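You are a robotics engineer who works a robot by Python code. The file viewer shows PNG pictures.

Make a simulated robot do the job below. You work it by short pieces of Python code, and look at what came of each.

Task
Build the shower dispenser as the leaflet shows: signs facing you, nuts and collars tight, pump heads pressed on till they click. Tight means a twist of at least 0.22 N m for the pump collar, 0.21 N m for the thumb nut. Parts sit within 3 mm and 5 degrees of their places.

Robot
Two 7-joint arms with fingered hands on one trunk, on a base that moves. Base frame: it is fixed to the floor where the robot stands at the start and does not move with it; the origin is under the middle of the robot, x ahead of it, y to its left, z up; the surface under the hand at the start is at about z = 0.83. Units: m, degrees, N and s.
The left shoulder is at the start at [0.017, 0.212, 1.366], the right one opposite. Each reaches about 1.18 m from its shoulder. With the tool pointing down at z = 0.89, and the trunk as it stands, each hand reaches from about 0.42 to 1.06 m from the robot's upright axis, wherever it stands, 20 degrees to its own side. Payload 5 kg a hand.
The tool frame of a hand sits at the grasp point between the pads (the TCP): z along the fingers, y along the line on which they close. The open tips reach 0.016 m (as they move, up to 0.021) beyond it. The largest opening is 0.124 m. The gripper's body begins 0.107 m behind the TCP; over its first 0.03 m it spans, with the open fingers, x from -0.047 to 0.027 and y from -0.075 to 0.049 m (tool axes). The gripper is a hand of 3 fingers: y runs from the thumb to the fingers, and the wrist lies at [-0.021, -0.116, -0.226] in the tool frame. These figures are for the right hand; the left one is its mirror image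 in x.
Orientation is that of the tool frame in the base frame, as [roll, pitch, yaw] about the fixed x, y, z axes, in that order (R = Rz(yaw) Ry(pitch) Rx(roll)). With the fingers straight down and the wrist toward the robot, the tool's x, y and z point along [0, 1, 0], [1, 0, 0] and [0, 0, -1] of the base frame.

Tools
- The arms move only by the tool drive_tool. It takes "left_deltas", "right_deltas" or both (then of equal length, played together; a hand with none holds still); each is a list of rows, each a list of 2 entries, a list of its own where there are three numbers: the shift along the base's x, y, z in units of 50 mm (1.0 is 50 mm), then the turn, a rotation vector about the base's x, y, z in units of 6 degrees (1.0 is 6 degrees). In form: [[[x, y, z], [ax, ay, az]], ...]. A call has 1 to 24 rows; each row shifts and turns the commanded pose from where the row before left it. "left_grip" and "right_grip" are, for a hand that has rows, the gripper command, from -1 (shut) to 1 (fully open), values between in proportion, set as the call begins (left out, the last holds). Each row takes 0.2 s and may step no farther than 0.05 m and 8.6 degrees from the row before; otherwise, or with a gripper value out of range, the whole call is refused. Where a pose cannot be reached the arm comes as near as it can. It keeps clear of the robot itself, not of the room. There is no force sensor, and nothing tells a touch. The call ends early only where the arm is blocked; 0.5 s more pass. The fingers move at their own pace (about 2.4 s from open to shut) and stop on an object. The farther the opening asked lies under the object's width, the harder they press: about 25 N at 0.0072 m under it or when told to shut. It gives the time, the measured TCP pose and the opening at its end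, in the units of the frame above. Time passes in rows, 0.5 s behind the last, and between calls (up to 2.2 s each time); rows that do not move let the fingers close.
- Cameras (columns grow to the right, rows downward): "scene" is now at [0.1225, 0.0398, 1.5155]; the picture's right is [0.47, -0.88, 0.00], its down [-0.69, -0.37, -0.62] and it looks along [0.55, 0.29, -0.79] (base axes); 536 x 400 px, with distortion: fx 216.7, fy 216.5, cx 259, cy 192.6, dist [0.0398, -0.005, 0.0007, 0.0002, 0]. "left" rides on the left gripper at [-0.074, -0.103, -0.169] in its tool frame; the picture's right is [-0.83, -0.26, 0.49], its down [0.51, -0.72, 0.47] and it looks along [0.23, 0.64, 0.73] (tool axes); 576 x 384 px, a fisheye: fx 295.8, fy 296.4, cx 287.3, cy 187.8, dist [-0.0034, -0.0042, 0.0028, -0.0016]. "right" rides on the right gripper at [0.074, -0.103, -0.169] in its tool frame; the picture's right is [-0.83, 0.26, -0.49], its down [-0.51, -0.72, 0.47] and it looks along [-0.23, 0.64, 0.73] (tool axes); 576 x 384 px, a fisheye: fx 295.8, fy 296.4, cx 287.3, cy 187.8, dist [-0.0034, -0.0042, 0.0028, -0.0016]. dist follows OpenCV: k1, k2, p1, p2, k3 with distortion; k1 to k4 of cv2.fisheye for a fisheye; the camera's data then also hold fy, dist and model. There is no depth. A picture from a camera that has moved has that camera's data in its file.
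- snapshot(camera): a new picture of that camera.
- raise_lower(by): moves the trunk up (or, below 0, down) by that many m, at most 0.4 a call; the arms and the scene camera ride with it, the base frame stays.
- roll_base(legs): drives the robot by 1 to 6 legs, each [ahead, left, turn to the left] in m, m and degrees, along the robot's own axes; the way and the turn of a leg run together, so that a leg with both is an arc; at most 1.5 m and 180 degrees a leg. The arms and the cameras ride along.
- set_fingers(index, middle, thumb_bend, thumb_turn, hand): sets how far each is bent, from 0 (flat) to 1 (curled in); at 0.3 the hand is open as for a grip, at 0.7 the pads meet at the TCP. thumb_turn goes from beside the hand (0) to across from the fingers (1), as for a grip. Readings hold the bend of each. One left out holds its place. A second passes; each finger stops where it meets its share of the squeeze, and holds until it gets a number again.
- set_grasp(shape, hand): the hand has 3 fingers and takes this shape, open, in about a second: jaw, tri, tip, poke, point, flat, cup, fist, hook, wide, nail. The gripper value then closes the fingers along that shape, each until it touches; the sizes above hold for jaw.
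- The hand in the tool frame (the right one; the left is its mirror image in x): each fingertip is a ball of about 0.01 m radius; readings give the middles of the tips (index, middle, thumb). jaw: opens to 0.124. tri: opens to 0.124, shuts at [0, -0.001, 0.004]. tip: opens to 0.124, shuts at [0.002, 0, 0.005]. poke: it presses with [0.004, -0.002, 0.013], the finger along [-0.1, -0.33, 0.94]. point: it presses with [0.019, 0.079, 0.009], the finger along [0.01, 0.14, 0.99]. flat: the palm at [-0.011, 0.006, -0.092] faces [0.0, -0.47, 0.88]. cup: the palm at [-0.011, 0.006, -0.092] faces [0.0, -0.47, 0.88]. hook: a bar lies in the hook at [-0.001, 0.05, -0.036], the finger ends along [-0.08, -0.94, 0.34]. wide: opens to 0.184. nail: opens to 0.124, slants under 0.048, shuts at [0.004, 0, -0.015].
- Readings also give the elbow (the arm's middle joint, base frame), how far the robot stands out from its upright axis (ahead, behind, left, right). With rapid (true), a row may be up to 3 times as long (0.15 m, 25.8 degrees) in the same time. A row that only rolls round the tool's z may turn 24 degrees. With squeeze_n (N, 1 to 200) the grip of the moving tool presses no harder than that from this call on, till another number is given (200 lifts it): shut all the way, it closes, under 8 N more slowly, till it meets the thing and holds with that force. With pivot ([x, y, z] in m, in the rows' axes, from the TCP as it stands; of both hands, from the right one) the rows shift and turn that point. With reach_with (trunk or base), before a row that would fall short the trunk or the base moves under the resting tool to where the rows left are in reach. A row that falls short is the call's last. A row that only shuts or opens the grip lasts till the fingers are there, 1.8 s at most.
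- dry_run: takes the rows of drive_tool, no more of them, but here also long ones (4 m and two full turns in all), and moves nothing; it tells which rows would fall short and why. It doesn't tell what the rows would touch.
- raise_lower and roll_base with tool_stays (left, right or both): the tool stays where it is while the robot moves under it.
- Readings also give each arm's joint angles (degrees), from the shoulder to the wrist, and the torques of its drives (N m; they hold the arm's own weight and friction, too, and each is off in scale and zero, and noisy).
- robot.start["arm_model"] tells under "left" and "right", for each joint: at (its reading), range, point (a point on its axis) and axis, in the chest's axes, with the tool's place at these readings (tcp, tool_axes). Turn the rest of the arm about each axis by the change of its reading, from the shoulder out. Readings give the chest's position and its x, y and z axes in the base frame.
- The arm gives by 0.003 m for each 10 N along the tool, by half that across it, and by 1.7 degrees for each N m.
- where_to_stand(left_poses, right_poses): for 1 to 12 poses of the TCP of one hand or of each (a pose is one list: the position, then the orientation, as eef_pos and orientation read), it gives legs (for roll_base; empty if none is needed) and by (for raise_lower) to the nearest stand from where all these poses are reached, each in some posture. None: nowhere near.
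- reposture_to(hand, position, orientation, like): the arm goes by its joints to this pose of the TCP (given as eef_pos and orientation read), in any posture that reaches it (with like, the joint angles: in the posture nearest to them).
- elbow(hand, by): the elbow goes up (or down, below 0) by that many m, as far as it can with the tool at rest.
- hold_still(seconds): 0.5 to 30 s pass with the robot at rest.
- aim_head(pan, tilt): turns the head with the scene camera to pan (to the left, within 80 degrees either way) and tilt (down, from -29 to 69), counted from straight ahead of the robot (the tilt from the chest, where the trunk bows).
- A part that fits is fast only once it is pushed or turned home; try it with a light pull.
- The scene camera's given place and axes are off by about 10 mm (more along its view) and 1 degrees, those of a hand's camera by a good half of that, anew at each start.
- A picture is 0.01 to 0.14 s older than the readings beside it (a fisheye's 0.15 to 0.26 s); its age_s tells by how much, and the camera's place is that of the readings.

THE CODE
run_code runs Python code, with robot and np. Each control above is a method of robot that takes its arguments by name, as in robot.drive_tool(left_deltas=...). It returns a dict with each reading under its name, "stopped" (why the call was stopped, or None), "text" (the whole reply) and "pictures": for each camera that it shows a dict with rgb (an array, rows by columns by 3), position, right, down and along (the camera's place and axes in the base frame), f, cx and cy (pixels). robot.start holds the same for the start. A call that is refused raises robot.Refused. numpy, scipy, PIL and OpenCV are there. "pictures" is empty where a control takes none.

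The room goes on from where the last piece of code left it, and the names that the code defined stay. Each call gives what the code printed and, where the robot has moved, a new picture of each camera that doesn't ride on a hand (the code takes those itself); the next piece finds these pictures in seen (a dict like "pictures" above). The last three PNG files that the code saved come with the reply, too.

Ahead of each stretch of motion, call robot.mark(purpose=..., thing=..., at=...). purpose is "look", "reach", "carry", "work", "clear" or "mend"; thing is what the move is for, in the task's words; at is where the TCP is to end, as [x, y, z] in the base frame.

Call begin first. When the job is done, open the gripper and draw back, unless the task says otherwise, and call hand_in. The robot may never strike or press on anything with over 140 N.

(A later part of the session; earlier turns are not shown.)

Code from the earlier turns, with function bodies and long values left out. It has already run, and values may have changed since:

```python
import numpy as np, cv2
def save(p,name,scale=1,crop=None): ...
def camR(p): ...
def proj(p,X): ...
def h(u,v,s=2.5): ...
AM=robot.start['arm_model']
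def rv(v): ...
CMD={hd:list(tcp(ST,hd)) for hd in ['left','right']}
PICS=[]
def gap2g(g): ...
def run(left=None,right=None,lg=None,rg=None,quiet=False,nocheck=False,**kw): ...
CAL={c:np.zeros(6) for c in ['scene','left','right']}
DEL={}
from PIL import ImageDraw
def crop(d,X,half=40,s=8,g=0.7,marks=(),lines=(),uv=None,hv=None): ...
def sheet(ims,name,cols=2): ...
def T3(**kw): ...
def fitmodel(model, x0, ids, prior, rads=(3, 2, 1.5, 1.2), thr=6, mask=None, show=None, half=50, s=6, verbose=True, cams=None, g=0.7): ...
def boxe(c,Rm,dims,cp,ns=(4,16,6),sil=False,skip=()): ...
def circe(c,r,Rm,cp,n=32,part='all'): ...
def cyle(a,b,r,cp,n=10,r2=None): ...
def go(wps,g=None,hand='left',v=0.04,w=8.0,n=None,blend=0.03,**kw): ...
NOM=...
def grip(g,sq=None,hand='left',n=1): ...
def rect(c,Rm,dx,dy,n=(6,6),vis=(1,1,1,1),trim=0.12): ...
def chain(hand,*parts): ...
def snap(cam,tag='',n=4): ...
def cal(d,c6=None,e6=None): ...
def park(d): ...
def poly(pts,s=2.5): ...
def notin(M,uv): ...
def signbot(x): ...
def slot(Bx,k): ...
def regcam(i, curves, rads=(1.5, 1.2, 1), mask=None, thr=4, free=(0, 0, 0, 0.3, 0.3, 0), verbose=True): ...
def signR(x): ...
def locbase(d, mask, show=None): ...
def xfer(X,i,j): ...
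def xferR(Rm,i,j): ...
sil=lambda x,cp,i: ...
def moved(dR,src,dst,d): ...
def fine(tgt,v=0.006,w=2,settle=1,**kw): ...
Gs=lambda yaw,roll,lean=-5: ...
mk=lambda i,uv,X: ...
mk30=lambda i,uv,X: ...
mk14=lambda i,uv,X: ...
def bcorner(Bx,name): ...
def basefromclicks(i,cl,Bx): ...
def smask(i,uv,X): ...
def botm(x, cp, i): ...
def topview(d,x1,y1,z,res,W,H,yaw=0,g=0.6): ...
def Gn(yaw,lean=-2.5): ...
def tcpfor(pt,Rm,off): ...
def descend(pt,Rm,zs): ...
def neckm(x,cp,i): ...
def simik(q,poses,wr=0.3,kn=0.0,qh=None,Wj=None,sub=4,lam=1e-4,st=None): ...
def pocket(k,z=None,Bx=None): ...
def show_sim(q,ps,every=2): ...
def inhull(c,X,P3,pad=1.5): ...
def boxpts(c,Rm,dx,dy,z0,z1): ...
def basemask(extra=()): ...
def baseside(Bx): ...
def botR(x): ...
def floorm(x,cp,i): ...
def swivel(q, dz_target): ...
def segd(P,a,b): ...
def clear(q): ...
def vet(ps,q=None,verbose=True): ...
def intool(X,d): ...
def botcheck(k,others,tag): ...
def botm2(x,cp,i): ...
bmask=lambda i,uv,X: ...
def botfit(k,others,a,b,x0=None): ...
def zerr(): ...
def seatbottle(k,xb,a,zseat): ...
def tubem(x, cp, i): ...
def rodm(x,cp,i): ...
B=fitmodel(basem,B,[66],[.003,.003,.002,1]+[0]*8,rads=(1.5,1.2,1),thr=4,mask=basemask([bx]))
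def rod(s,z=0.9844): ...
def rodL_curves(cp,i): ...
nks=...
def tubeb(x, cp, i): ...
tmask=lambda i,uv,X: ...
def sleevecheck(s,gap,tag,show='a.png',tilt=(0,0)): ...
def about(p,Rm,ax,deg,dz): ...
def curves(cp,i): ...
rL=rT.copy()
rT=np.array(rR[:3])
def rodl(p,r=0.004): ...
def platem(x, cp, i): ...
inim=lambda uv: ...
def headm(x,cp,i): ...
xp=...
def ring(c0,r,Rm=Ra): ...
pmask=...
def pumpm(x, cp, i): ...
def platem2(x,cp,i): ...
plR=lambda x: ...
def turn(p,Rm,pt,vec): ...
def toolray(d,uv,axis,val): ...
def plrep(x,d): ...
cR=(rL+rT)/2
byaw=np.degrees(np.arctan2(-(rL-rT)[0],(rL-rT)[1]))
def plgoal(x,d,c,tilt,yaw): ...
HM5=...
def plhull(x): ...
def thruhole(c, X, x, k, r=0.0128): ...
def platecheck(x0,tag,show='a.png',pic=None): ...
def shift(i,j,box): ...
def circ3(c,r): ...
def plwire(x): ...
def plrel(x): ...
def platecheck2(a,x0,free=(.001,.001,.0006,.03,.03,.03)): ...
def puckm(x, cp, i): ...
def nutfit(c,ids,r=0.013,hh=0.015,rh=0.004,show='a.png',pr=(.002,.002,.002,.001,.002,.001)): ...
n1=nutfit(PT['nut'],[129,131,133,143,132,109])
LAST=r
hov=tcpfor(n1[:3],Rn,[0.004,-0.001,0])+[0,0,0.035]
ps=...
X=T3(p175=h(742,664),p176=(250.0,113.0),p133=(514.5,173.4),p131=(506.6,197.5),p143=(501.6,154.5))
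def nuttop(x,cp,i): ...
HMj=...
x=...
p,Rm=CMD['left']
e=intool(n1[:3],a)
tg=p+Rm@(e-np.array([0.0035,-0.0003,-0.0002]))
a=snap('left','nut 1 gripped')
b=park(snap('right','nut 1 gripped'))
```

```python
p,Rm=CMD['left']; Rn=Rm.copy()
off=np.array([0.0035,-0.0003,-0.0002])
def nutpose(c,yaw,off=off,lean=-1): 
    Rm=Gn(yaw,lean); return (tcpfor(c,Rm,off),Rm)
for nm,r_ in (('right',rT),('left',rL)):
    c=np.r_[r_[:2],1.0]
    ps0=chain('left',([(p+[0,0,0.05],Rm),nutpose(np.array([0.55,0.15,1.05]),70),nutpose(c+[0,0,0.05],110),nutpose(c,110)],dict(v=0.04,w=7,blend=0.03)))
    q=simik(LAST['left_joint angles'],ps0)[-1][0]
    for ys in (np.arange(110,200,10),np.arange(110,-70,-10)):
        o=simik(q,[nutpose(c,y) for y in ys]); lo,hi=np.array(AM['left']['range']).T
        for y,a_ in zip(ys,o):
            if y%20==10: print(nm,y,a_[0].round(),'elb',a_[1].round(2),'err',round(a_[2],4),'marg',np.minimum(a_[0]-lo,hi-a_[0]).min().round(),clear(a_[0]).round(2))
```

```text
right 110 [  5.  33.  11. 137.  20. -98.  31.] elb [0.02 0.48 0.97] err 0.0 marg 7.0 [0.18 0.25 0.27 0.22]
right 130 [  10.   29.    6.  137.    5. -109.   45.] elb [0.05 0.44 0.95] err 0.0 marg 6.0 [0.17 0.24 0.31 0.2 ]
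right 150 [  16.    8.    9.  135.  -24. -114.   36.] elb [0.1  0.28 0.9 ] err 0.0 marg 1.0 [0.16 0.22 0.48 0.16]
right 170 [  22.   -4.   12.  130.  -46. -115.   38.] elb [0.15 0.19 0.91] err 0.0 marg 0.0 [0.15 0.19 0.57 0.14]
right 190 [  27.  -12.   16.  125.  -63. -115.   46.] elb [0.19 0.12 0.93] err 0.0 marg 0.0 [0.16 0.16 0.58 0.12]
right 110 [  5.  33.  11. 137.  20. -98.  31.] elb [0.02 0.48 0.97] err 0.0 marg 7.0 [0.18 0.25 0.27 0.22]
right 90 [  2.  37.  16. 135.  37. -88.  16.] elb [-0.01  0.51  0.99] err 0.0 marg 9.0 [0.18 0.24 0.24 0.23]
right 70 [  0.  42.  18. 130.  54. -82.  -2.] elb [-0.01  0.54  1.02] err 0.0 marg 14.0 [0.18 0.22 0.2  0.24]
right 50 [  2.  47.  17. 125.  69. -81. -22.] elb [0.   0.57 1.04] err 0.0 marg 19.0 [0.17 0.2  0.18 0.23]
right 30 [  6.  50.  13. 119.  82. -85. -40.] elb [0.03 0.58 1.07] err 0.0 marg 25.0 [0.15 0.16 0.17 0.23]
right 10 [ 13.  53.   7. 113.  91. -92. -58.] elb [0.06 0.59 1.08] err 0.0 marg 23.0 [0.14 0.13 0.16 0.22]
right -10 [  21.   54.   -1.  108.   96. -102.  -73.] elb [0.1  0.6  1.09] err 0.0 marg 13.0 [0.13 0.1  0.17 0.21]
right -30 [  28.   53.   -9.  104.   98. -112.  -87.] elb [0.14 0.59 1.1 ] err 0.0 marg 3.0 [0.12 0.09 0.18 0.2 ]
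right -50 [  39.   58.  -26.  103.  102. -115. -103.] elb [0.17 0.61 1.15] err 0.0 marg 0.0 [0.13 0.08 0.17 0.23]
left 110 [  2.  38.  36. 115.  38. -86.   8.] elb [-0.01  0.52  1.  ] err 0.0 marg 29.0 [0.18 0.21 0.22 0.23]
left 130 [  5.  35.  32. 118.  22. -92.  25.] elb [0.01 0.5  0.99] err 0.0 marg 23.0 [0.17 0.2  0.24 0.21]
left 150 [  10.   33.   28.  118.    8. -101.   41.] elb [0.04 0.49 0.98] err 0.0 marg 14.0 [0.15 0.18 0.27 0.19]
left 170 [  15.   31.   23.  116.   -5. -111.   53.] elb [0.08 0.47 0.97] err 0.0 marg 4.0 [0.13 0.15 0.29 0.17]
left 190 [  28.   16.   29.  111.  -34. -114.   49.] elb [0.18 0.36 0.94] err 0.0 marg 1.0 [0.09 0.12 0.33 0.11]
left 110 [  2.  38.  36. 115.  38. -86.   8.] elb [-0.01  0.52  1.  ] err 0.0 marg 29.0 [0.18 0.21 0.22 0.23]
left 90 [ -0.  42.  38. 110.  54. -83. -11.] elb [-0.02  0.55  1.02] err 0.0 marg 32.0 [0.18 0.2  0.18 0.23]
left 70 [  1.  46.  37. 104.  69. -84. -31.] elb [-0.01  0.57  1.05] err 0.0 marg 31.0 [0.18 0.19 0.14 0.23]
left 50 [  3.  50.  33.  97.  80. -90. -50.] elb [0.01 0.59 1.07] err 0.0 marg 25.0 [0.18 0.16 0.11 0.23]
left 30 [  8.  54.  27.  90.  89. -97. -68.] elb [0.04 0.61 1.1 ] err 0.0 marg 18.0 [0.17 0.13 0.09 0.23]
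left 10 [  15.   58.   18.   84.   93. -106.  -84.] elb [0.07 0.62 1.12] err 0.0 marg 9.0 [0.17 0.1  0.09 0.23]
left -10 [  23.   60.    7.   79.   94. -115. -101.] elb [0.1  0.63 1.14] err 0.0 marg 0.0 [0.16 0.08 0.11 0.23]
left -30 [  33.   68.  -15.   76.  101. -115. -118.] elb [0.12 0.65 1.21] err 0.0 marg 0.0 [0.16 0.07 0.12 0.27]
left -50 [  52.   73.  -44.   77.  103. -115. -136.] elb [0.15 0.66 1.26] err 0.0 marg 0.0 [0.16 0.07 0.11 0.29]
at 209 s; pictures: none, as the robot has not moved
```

```python
c=np.r_[rT[:2],1.011]
robot.mark(purpose='carry',thing='thumb nut 1',at=list(nutpose(c,135)[0]-[0,0,0.008]))
ps=chain('left',([(p+[0,0.003,0.05],Rm),nutpose(np.array([0.55,0.15,1.03]),75),nutpose(c+[0.01,-0.03,0.035],130),nutpose(c+[0,0,0.02],135)],dict(v=0.04,w=7.5,blend=0.025)),([nutpose(c,135)],dict(v=0.008,blend=0.002)))
if vet(ps):
    run(ps+[ps[-1]]); print(LAST['left_fingertips'])
    a=snap('left','nut over rod'); b=park(snap('right','nut over rod'))
    save(a,'a.png',2.5)
    sheet([crop(a,c,50,7,0.5,marks=[c,rT]),crop(b,c-[0,0,0.01],25,14,0.6,marks=[c,rT])],'b.png')
```

```text
rows 21 clear asm/shelf/wall/table [0.13  0.188 0.242 0.073] err 0.0 margin [ 78.  40. 111.   5. 128.   0. 112.] end [  12.   39.   -1.  137.   10. -112.   60.] [0.06 0.51 1.  ]
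left t 213.3 pos [0.4817 0.389  1.0107] err mm [ 0.1 -1.2 -0.1] ori [178.9, -0.1, 135.0] err [ 0.14  0.   -0.  ] gap 0.018 elbow [0.0579, 0.512, 0.997]
[[-0.0091, 0.0143, 0.004], [0.0154, 0.0188, 0.0056], [-0.0021, -0.0191, 0.0029]]
pic 179 left nut over rod
pic 180 right nut over rod
at 213 s; pictures: scene, a.png, b.png
```

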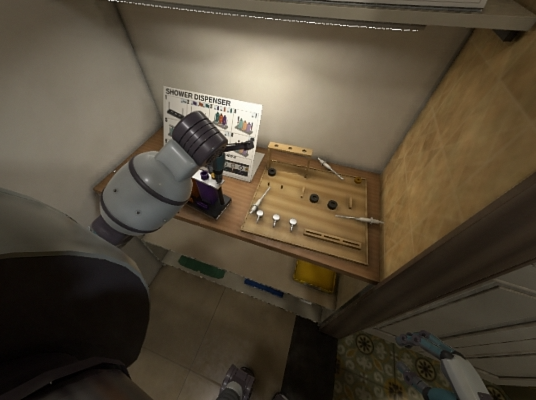

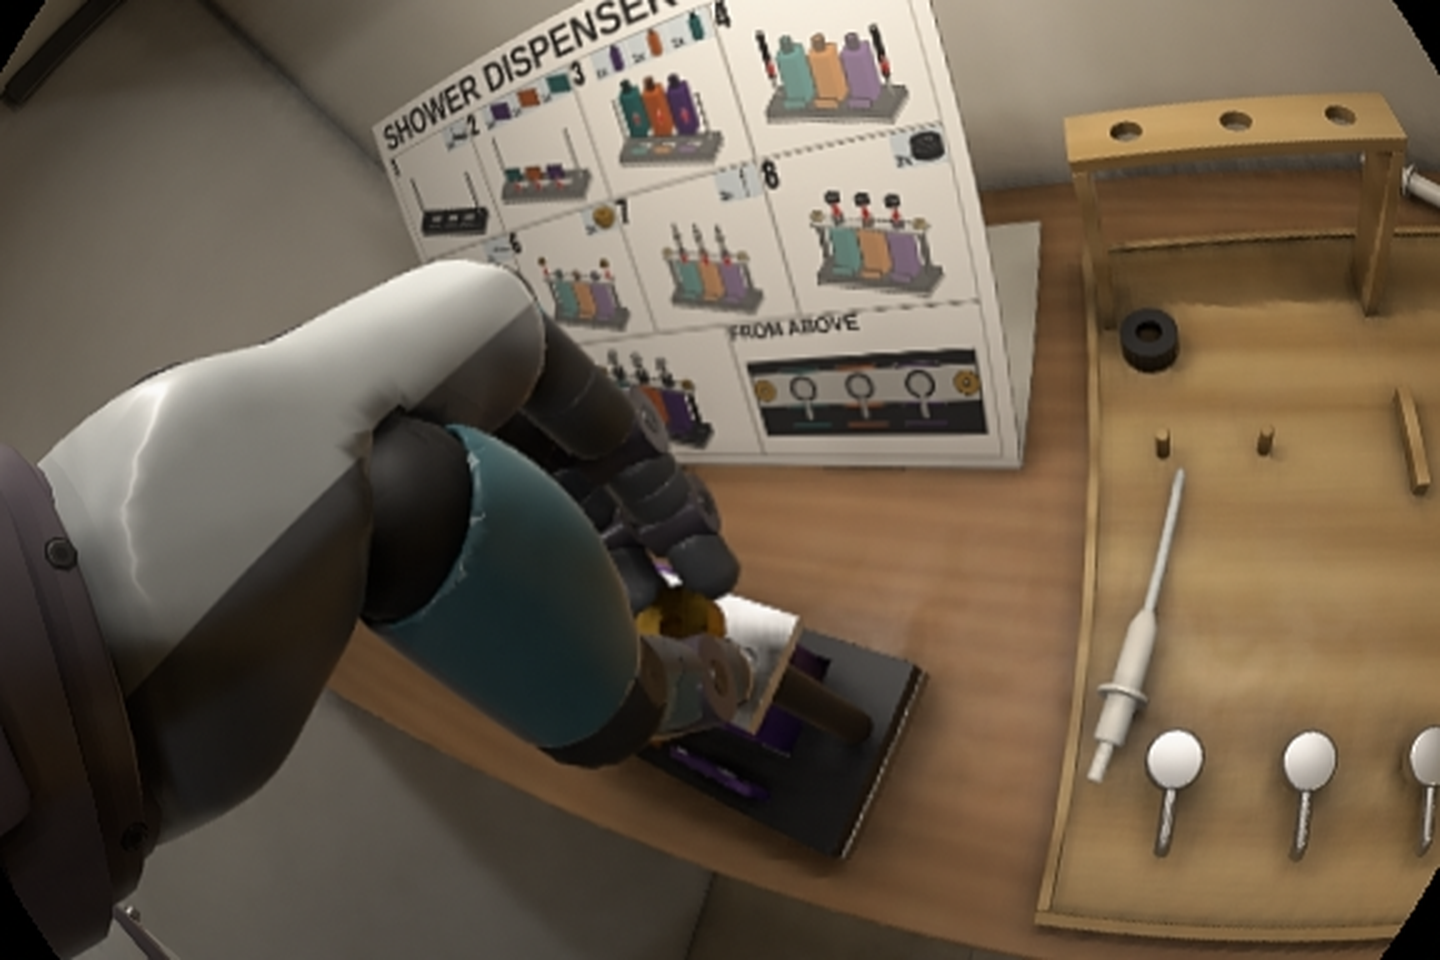

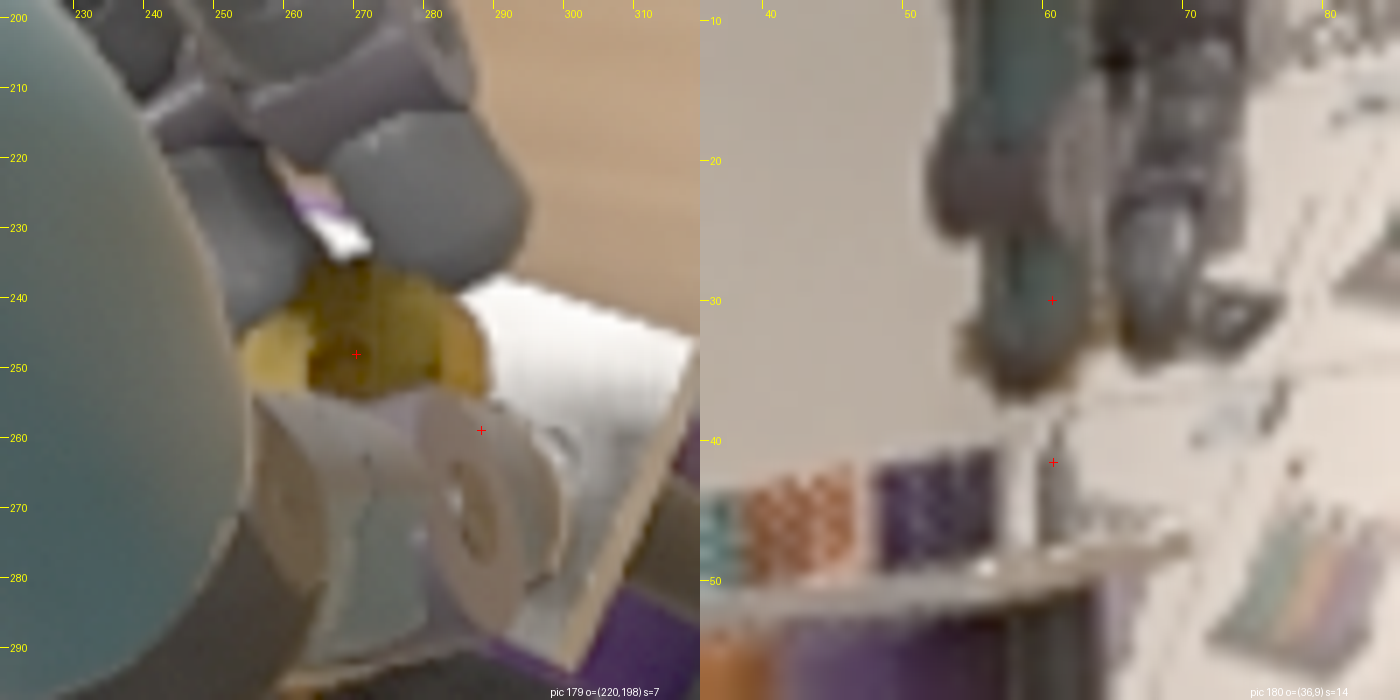

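```python
def nutm(x,cp,i):
    # top xyz, tiltx, tilty, r, hband, rhole
    Rm=rv([x[3],x[4],0]); top=np.array(x[:3]); bot=top-Rm[:,2]*x[6]
    L=[circe(top,x[5],Rm,cp,60),circe(bot,x[5],Rm,cp,60,'near'),circe(top,x[7],Rm,cp,24)]
    if PICS[i]['cam']=='right': L=[L[0],L[1]]+cyle(bot,top,x[5],cp,6)
    return L
VISn=poly([(252,252),(254,244),(262,243),(263,237),(270,236),(276,240),(284,241.5),(288,240),(293,246),(293,253),(279,252.5),(274,254.5),(262,252.8)],s=1)
def nmask(i,uv,X):
    if PICS[i]['cam']=='left': return ~notin(VISn,uv)
    return (uv[:,0]>244)&(uv[:,0]<252)
x0=np.r_[n1[:3],0,0,0.0134,0.0105,0.0041]
xn=fitmodel(nutm,x0,[177,178],[.002,.002,.001,3,3,0,.001,0],rads=(3,2,1.2),thr=3,mask=nmask,show='a.png',half=24,s=15)
d=PICS[177]; print(intool(xn[:3],d),(intool(xn[:3]-rv([xn[3],xn[4],0])[:,2]*0.01,d)-intool(xn[:3],d))*100)
print(T3(p177=(268.3,249.3),p178=(249.2,113.0)))
sheet([crop(PICS[177],None,24,15,0.5,uv=np.array([272,245])),crop(PICS[179],None,24,15,0.4,uv=np.array([272,245]))],'b.png')
```

```text
fit [ 0.5901 -0.0478  0.854   0.004   2.2455  0.0134  0.0103  0.0041] 
 sd [0.0003 0.0002 0.0003 1.6977 0.939  0.     0.0003 0.    ] n [40, 30] med px 0.13
[0.0069 0.0006 0.001 ] [-0.0322 -0.0419  0.9985]
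[ 0.5897 -0.0483  0.8547] [[-0.4, -0.7], [-0.3, 0.2]]
[ 0.5897 -0.0483  0.8547]
at 213 s; pictures: a.png, b.png
```

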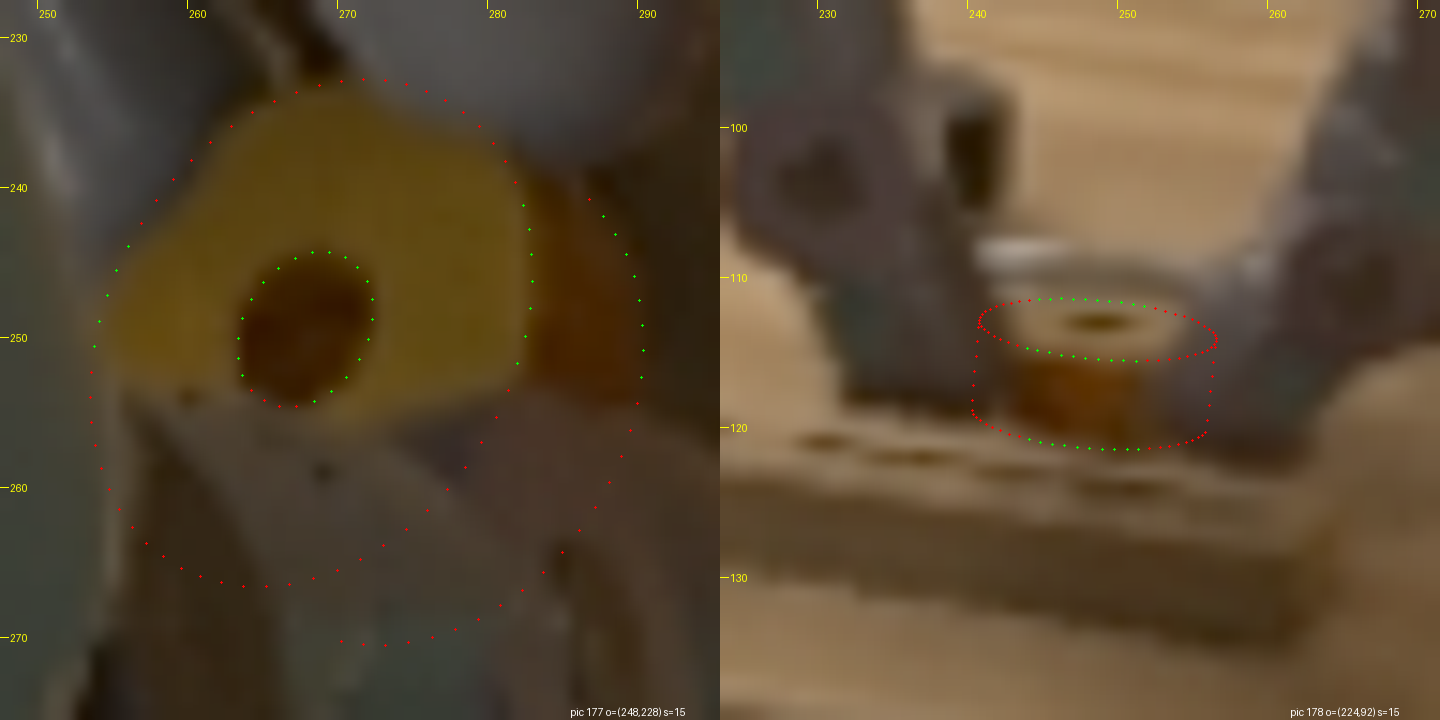

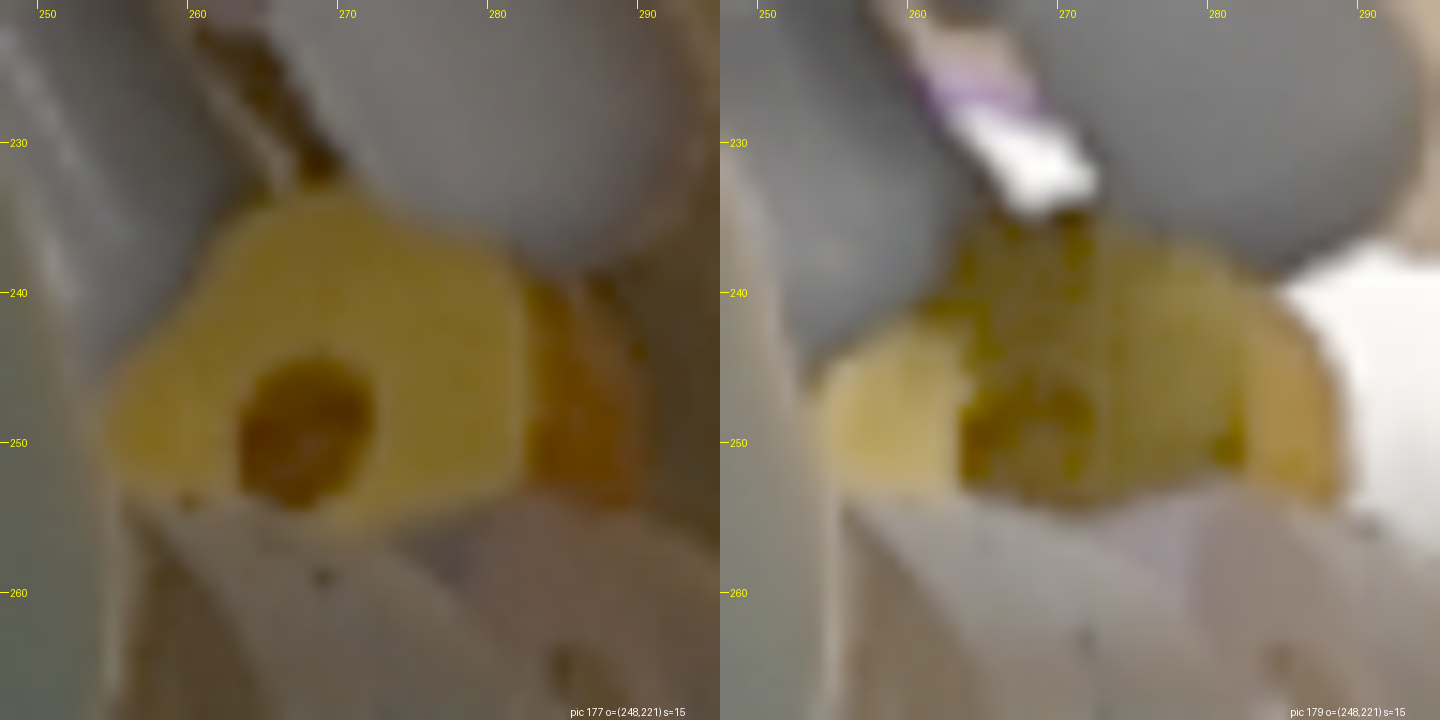

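```python
def asmm(x,cp,i):
    # plate cx,cy,cz,yaw ; right rod x,y,z,r
    y=np.r_[x[:3],0,0,x[3],xp[6:]]; Rm=plR(y)
    L=rect(y[:3],Rm,y[6],y[7],n=(8,60),trim=0.04)
    top=np.array(x[4:7]); L+=[circe(top,0.0033,np.eye(3),cp,16,'near')]
    return L
def amask(i,uv,X):
    c=cal(PICS[i]); ok=pmask(i,uv,X)&notin(HM5,uv)
    for n in nks: ok&=~inhull(c,X,boxpts(np.r_[n[:2],0.9677],np.eye(3),0.028,0.028,0,0.022))
    return ok
for i in (171,173):
    def curves(cp,i):
        return [circe(nks[2][:3],0.0095,np.eye(3),cp,48),circe(nks[1][:3],0.0095,np.eye(3),cp,48)]+cyle(np.r_[rT[:2],B[2]+0.003],np.r_[rT[:2],0.915],0.0076,cp,12)
    regcam(i,curves,rads=(2.5,1.5,1),mask=lambda i,uv,X:notin(HM5,uv),free=(.001,.001,.0005,.05,.05,.05))
xa=fitmodel(asmm,np.r_[cR[:2],0.9677,byaw,rT[:2],0.987],[171,173],[.001,.001,.001,.5,.001,.001,.0005],rads=(2,1.2),mask=amask,show='a.png',half=(110,70),s=6)
sheet([crop(PICS[i],xa[4:7],14,25,1.2,lines=[circ3(xa[4:7],0.0033),circ3(np.r_[xa[4:6],0.9677],0.004)]) for i in (171,173)],'b.png')
```

```text
reg 171 [ 0.001  -0.0011 -0.0008 -0.004  -0.1605 -0.2141] n 107 med 0.11429503157405532
reg 173 [-0.0003 -0.0012 -0.0026  0.0062 -0.346  -0.1702] n 118 med 0.11087792922810956
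fit [ 0.48    0.5182  0.9684 -0.2311  0.4788  0.392   0.9868] 
 sd [0.0001 0.0001 0.0002 0.0432 0.0004 0.0003 0.0005] n [71, 69] med px 0.07
at 213 s; pictures: b.png
```

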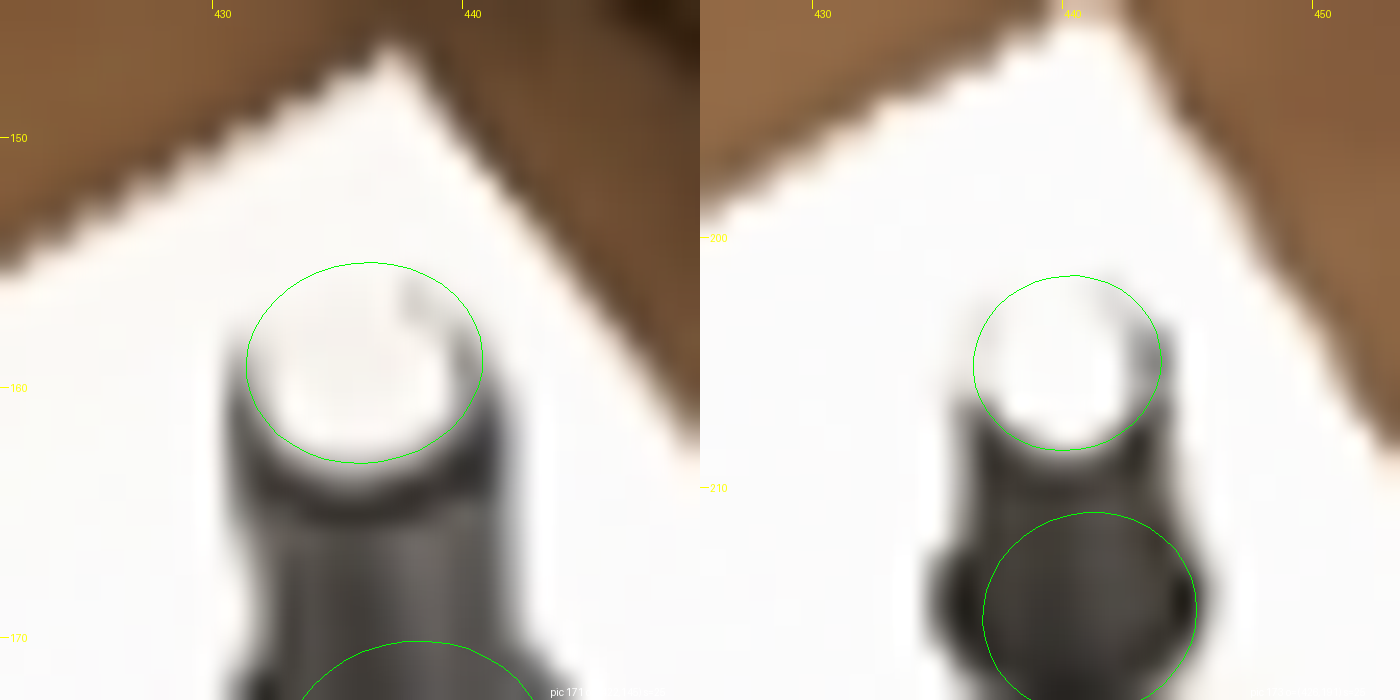

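```python
rT=np.array([0.4788,0.3923,0.9844]); PL=np.r_[xa[:3],0,0,xa[3],xp[6:]]
HMn=poly([(0,0),(560,230),(745,560),(735,600),(735,635),(762,680),(750,725),(600,790),(350,660),(300,760),(0,960)])
def regrod(a,r_,s,rads=(3,2,1.2),verbose=True):
    def curves(cp,i):
        Rm=plR(PL); L=boxe(PL[:3]-[0,0,0.002],Rm,[PL[6],PL[7],0.004],cp,ns=(24,120,2),sil=True)
        L+=cyle(np.r_[r_[:2],B[2]+0.003],np.r_[r_[:2],0.962],0.0076,cp,30)+[circe(np.r_[r_[:2],B[2]],0.0076,np.eye(3),cp,16,'near')]
        return L
    def mask(i,uv,X):
        c=cal(PICS[i]); ok=notin(HMn,uv)&inim(uv)&(np.abs(X[:,1]-r_[1])<0.04)
        ok&=(X[:,2]>0.963)|~inhull(c,X,plhull(PL))
        regrod.pts=(uv,ok); return ok
    regcam(a['id'],curves,rads=rads,mask=mask,free=(.001,.001,.0005,.08,.08,.08),verbose=verbose)
    c=cal(a); L=curves(c['position'],a['id']); X=np.vstack([l[0] for l in L]); vis=np.concatenate([l[2] for l in L]); uv=proj(c,X); regrod.uv=uv[vis&mask(a['id'],uv,X)]
def dots(im,uv,o,s,col=(0,255,0)):
    dr=ImageDraw.Draw(im)
    for q in uv:
        u,v=(q[0]-o[0]+.5)*s-.5,(q[1]-o[1]+.5)*s-.5; dr.ellipse([u-1,v-1,u+1,v+1],fill=col)
    return im
a=PICS[179]; b=PICS[180]; regcam(180,baseside(B),verbose=False)
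regrod(a,rT,-1)
im1=dots(crop(a,None,60,7,0.6,uv=np.array([305,260]),hv=50),regrod.uv,(245,210),7)
VISn=poly([(251,253),(252,244),(262,242),(264,232),(271,232),(273,237),(284,241),(288,239),(293,246),(293,253),(279,251.5),(274,253.5),(262,252.8)],s=1)
def nmask(i,uv,X):
    if PICS[i]['cam']=='left': return ~notin(VISn,uv)&~((np.hypot(uv[:,0]-268,uv[:,1]-250)<7))
    return (uv[:,0]<55.5)
x0=np.r_[xfer(xn[:3],177,179),0,0,xn[5:]]
xn2=fitmodel(nutm,x0,[179,180],[.002,.002,.0007,3,3,0,0,0],rads=(3,2,1.2),thr=3,mask=nmask,show=True,half=24,s=15)
sheet([im1]+fitmodel.ims,'a.png')
Rq=rv([xn2[3],xn2[4],0]); print(intool(xn2[:3],a),'hub bottom - rod top',xn2[:3]-Rq[:,2]*0.016-np.r_[rT[:2],0.987])
```

```text
reg 179 [ 0.001  -0.0002 -0.0001 -0.0168 -0.0191  0.0294] n 76 med 0.10525578153653249
fit [ 0.4777  0.394   1.0112 -1.8025  0.3947  0.0134  0.0103  0.0041] 
 sd [0.0004 0.0005 0.0005 1.0611 2.0847 0.     0.     0.    ] n [27, 22] med px 0.12
[ 0.0067 -0.0005 -0.0002] hub bottom - rod top [-0.0012  0.0012  0.0083]
at 213 s; pictures: a.png
```

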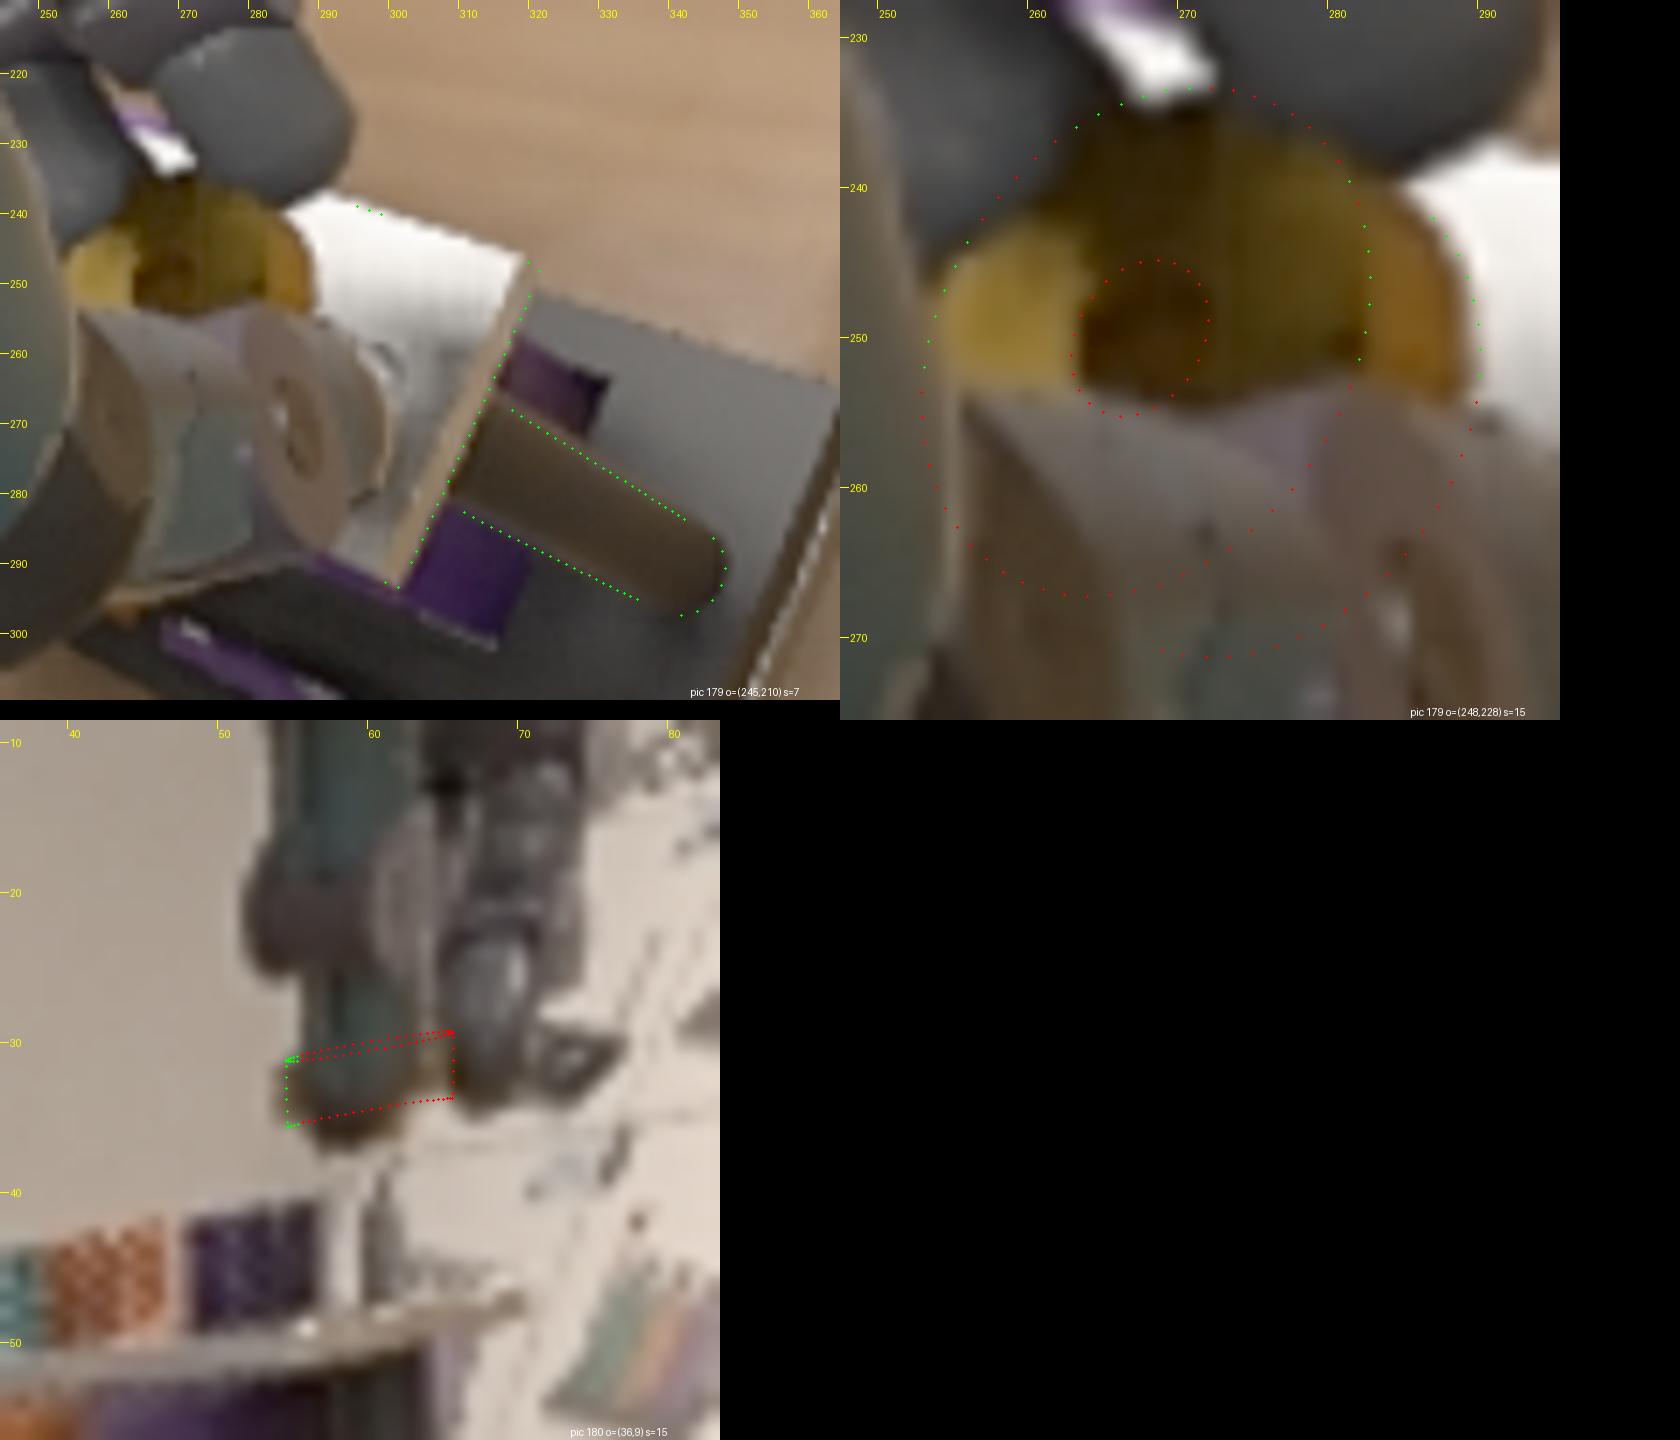

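```python
p,Rm=CMD['left']; d=np.array([0.0013,-0.0011,0])
ps=[(p+d*0.8+[0,0,-0.0015],Rm),(p+d+[0,0,-0.0035],Rm),(p+d+[0,0,-0.0055],Rm),(p+d+[0,0,-0.0065],Rm)]
run(ps+[ps[-1]])
def nutcheck(r_,s,tag,x0=None,prev=None):
    a=snap('left',tag); b=park(snap('right',tag)); regcam(b['id'],baseside(B),verbose=False); regrod(a,r_,s)
    x=fitmodel(nutm,np.r_[xfer(prev[1][:3],prev[0],a['id']),prev[1][3:]],[a['id']],[.001,.001,.0002,1,1,0,0,0],rads=(2,1.2),thr=3,mask=nmask,show=True,half=24,s=15)
    im1=dots(crop(a,None,60,6,0.6,uv=np.array([305,260]),hv=60),regrod.uv,(245,200),6); Rq=rv([x[3],x[4],0])
    sheet([im1]+fitmodel.ims+[crop(b,r_+[0,0,0.005],18,20,0.6),crop(b,r_+[0,0,0.005],18,20,0.6,lines=[circ3(x[:3],0.0134),circ3(x[:3]-Rq[:,2]*0.0103,0.0134),circ3(x[:3]-Rq[:,2]*0.016,0.008)])],'a.png')
    print('in tool',intool(x[:3],a),'hub bottom - rod top',x[:3]-Rq[:,2]*0.016-np.r_[r_[:2],0.987],LAST['left_fingertips']); return a,x
a,xn3=nutcheck(rT,-1,'nut close',prev=(179,xn2))
```

```text
left t 214.8 pos [0.4835 0.3884 1.0051] err mm [ 0.6 -0.7  0.8] ori [178.8, -0.1, 135.0] err [ 0.21 -0.07 -0.  ] gap 0.018 elbow [0.0597, 0.5089, 0.9922]
pic 181 left nut close
pic 182 right nut close
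reg 181 [ 0.0023 -0.0025  0.0002 -0.0067  0.0015  0.71  ] n 63 med 0.12432230897944777
fit [ 0.4802  0.3908  1.0059 -1.6777  0.3833  0.0134  0.0103  0.0041] 
 sd [0.0002 0.0002 0.0002 0.7036 0.9024 0.     0.     0.    ] n [27] med px 0.11
in tool [ 0.0067 -0.0005 -0.0002] hub bottom - rod top [ 0.0013 -0.002   0.0029] [[-0.0091, 0.0143, 0.004], [0.0154, 0.0188, 0.0056], [-0.0021, -0.0191, 0.0029]]
at 215 s; pictures: scene, a.png
```

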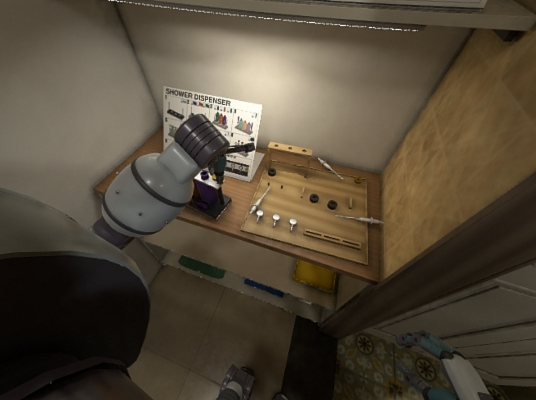

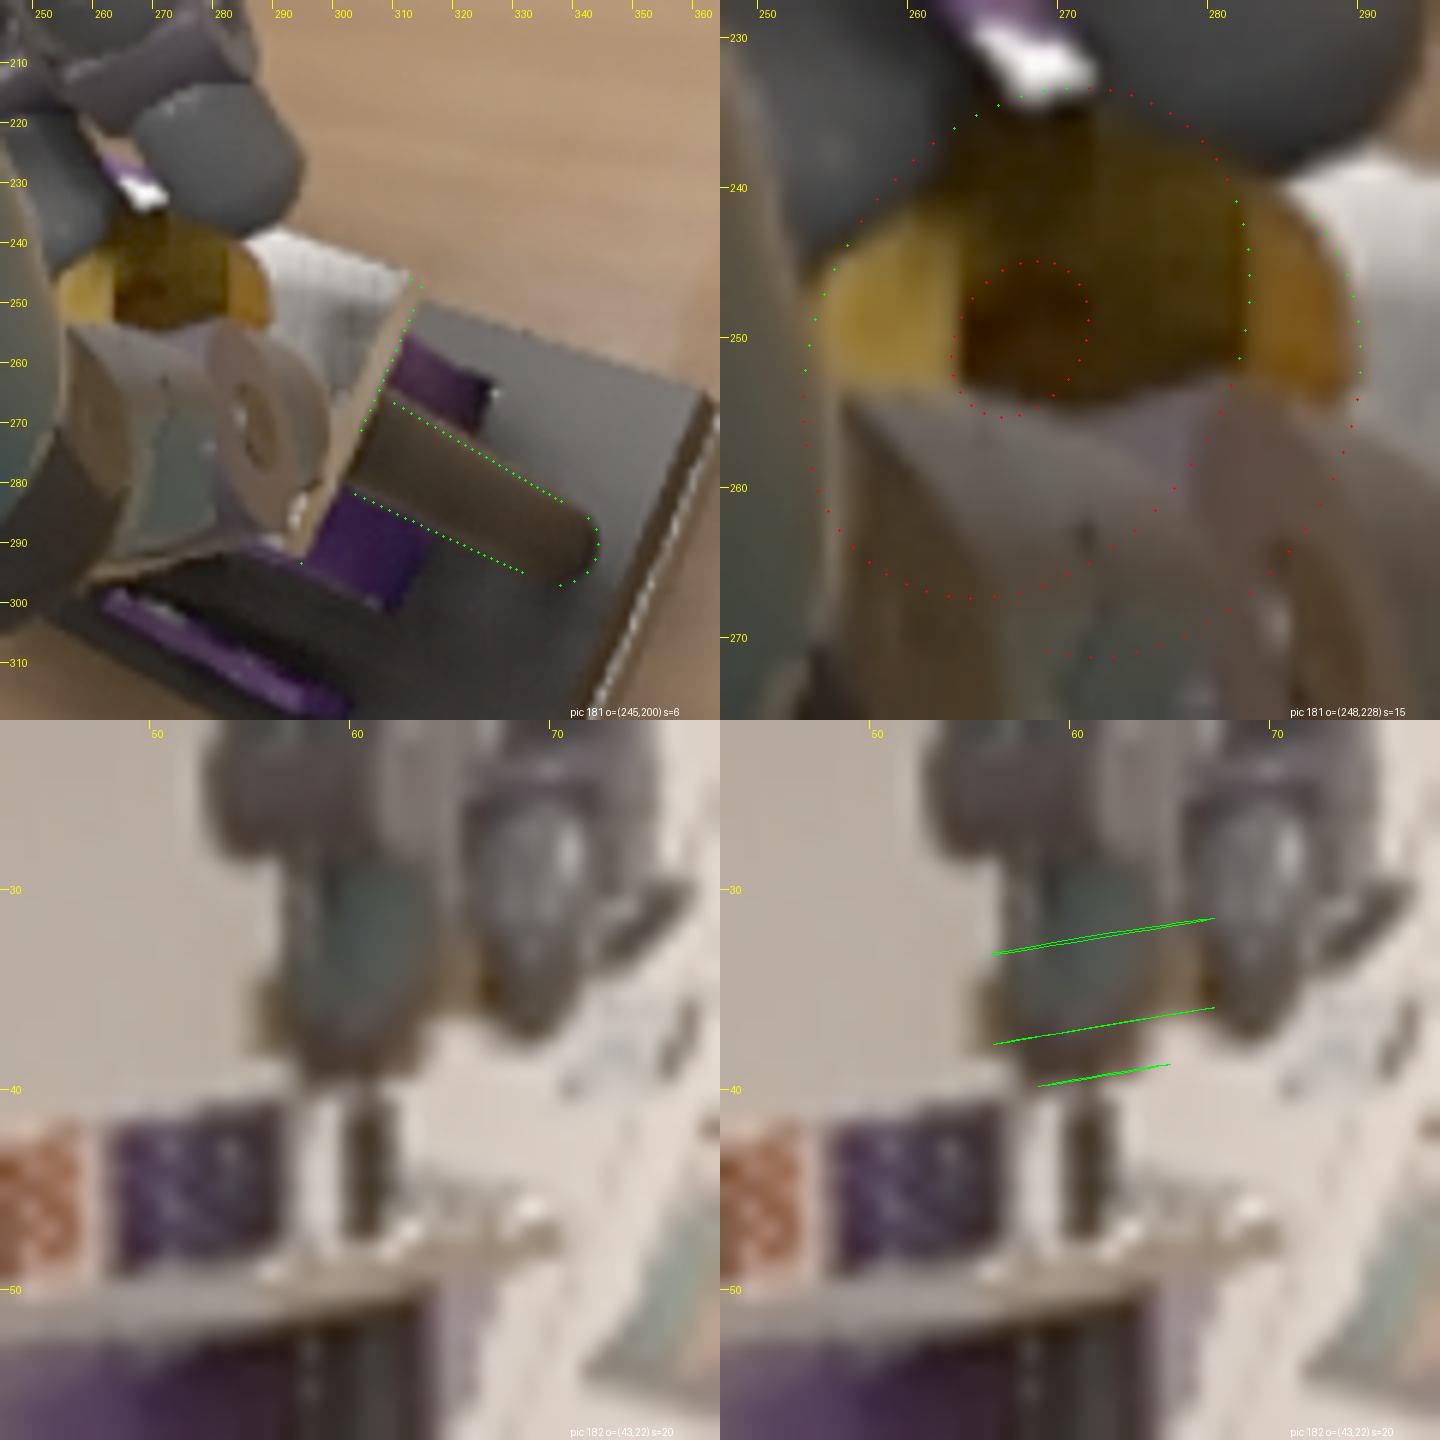

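```python
def regrod(a,r_,s,rads=(5,3,2,1.2),verbose=True,free=(.002,.002,.0004,0,0,0)):
    DEL[a['id']]=np.zeros(6)
    def curves(cp,i):
        Rm=plR(PL); L=boxe(PL[:3]-[0,0,0.002],Rm,[PL[6],PL[7],0.004],cp,ns=(24,120,2),sil=True)
        L+=cyle(np.r_[r_[:2],B[2]+0.003],np.r_[r_[:2],0.962],0.0076,cp,30)+[circe(np.r_[r_[:2],B[2]],0.0076,np.eye(3),cp,24,'near')]
        return L
    def mask(i,uv,X):
        c=cal(PICS[i]); ok=notin(HMn,uv)&inim(uv)&(np.abs(X[:,1]-r_[1])<0.04)
        ok&=(X[:,2]>0.963)|~inhull(c,X,plhull(PL))
        return ok
    regcam(a['id'],curves,rads=rads,mask=mask,free=free,verbose=verbose)
    c=cal(a); L=curves(c['position'],a['id']); X=np.vstack([l[0] for l in L]); vis=np.concatenate([l[2] for l in L]); uv=proj(c,X); regrod.uv=uv[vis&mask(a['id'],uv,X)]
ims=[]
for i in (179,181):
    d=PICS[i]; tl=intool(xn3[:3],PICS[181]) if i==179 else tl
    regrod(d,rT,-1,rads=(3,2,1.2))
    c=cal(d); t,M=NOM['left']; Ra=camR(c)@rv(CAL['left'][3:]).T@M.T; X=rT+Ra@(tl-intool(rT,d))
    print(i,'nut top - rod top',X-np.r_[rT[:2],0.987], 'cmd',d['cmd']['left'][0])
    Rm_=plR(PL); ims.append(dots(crop(d,None,40,9,0.8,uv=np.array([315,265]),hv=40,lines=[[PL[:3]+Rm_@[sx*PL[6]/2,sy*PL[7]/2,0] for sx,sy in ((1,-0.6),(1,-1),(-1,-1),(-1,-0.6))]]),regrod.uv,(275,225),9,(255,0,0)))
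sheet(ims,'a.png')
```

```text
reg 179 [ 0.0008 -0.     -0.0001  0.      0.      0.    ] n 78 med 0.11264232051870932
179 nut top - rod top [-0.0012  0.0017  0.0241] cmd [0.4816 0.3902 1.0108]
reg 181 [ 0.0015 -0.0015 -0.0001  0.      0.      0.    ] n 64 med 0.18917192538338418
181 nut top - rod top [ 0.0007 -0.001   0.0182] cmd [0.4829 0.3891 1.0043]
at 215 s; pictures: a.png
```

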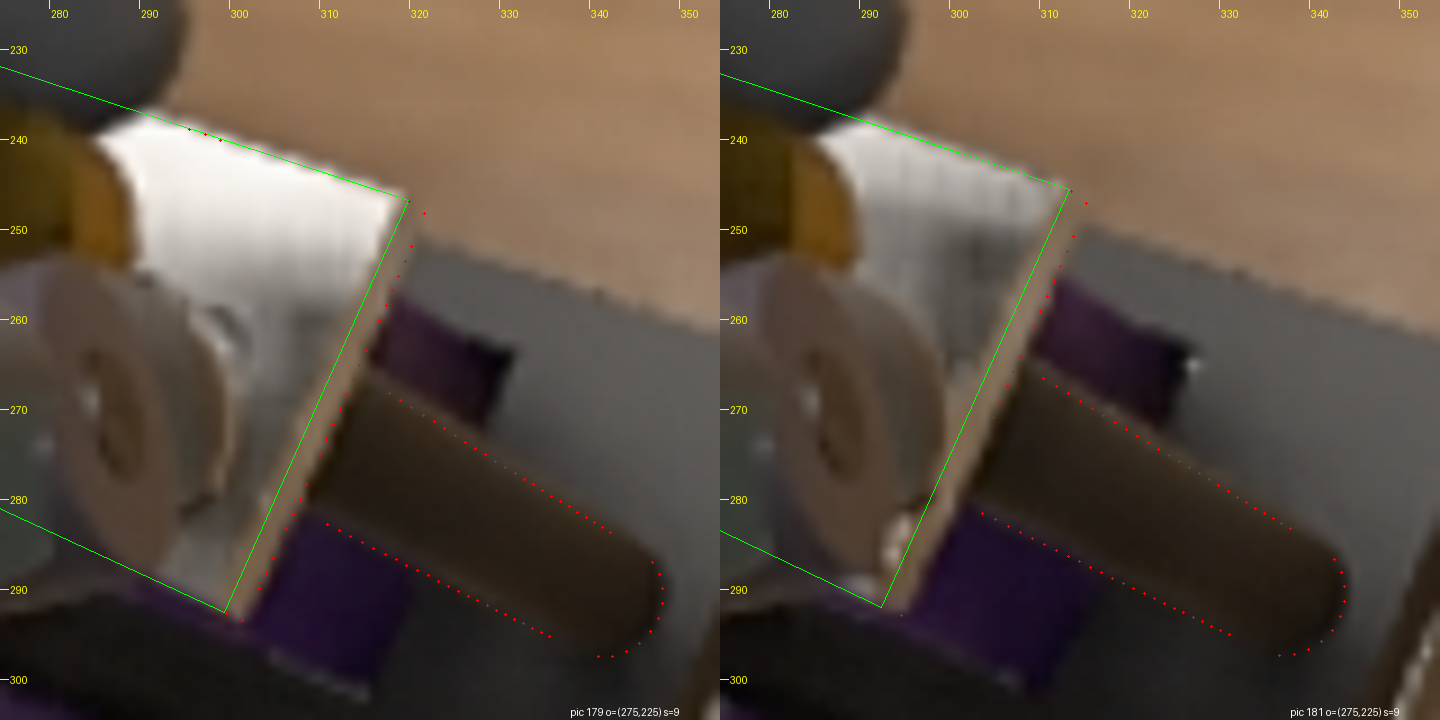

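```python
p,Rm=CMD['left']; d=np.array([-0.0002,0.0012,0])
ps=[(p+d+[0,0,-0.0005],Rm),(p+d+[0,0,-0.002],Rm),(p+d+[0,0,-0.0035],Rm),(p+d+[0,0,-0.005],Rm),(p+d+[0,0,-0.006],Rm)]
run(ps+[ps[-1]])
a,xn4=nutcheck(rT,-1,'nut on rod',prev=(181,np.r_[xfer(xn3[:3],181,181),xn3[3:]]))
```

```text
left t 216.0 pos [0.4827 0.388  1.004 ] err mm [ 0.  -2.3  5.7] ori [178.6, 0.0, 135.0] err [ 0.28 -0.28 -0.  ] gap 0.0179 elbow [0.0568, 0.5094, 0.9922]
pic 183 left nut on rod
pic 184 right nut on rod
reg 183 [ 0.0013 -0.0005  0.      0.      0.      0.    ] n 65 med 0.18832115921168535
fit [ 0.4788  0.3926  1.0038 -1.8001  0.4875  0.0134  0.0103  0.0041] 
 sd [0.0002 0.0002 0.0002 0.6917 0.9063 0.     0.     0.    ] n [25] med px 0.13
in tool [ 0.0069 -0.0004 -0.0008] hub bottom - rod top [-0.0001 -0.0002  0.0008] [[-0.0091, 0.0143, 0.004], [0.0158, 0.019, 0.004], [0.0002, -0.0191, 0.0029]]
at 216 s; pictures: scene, a.png
```

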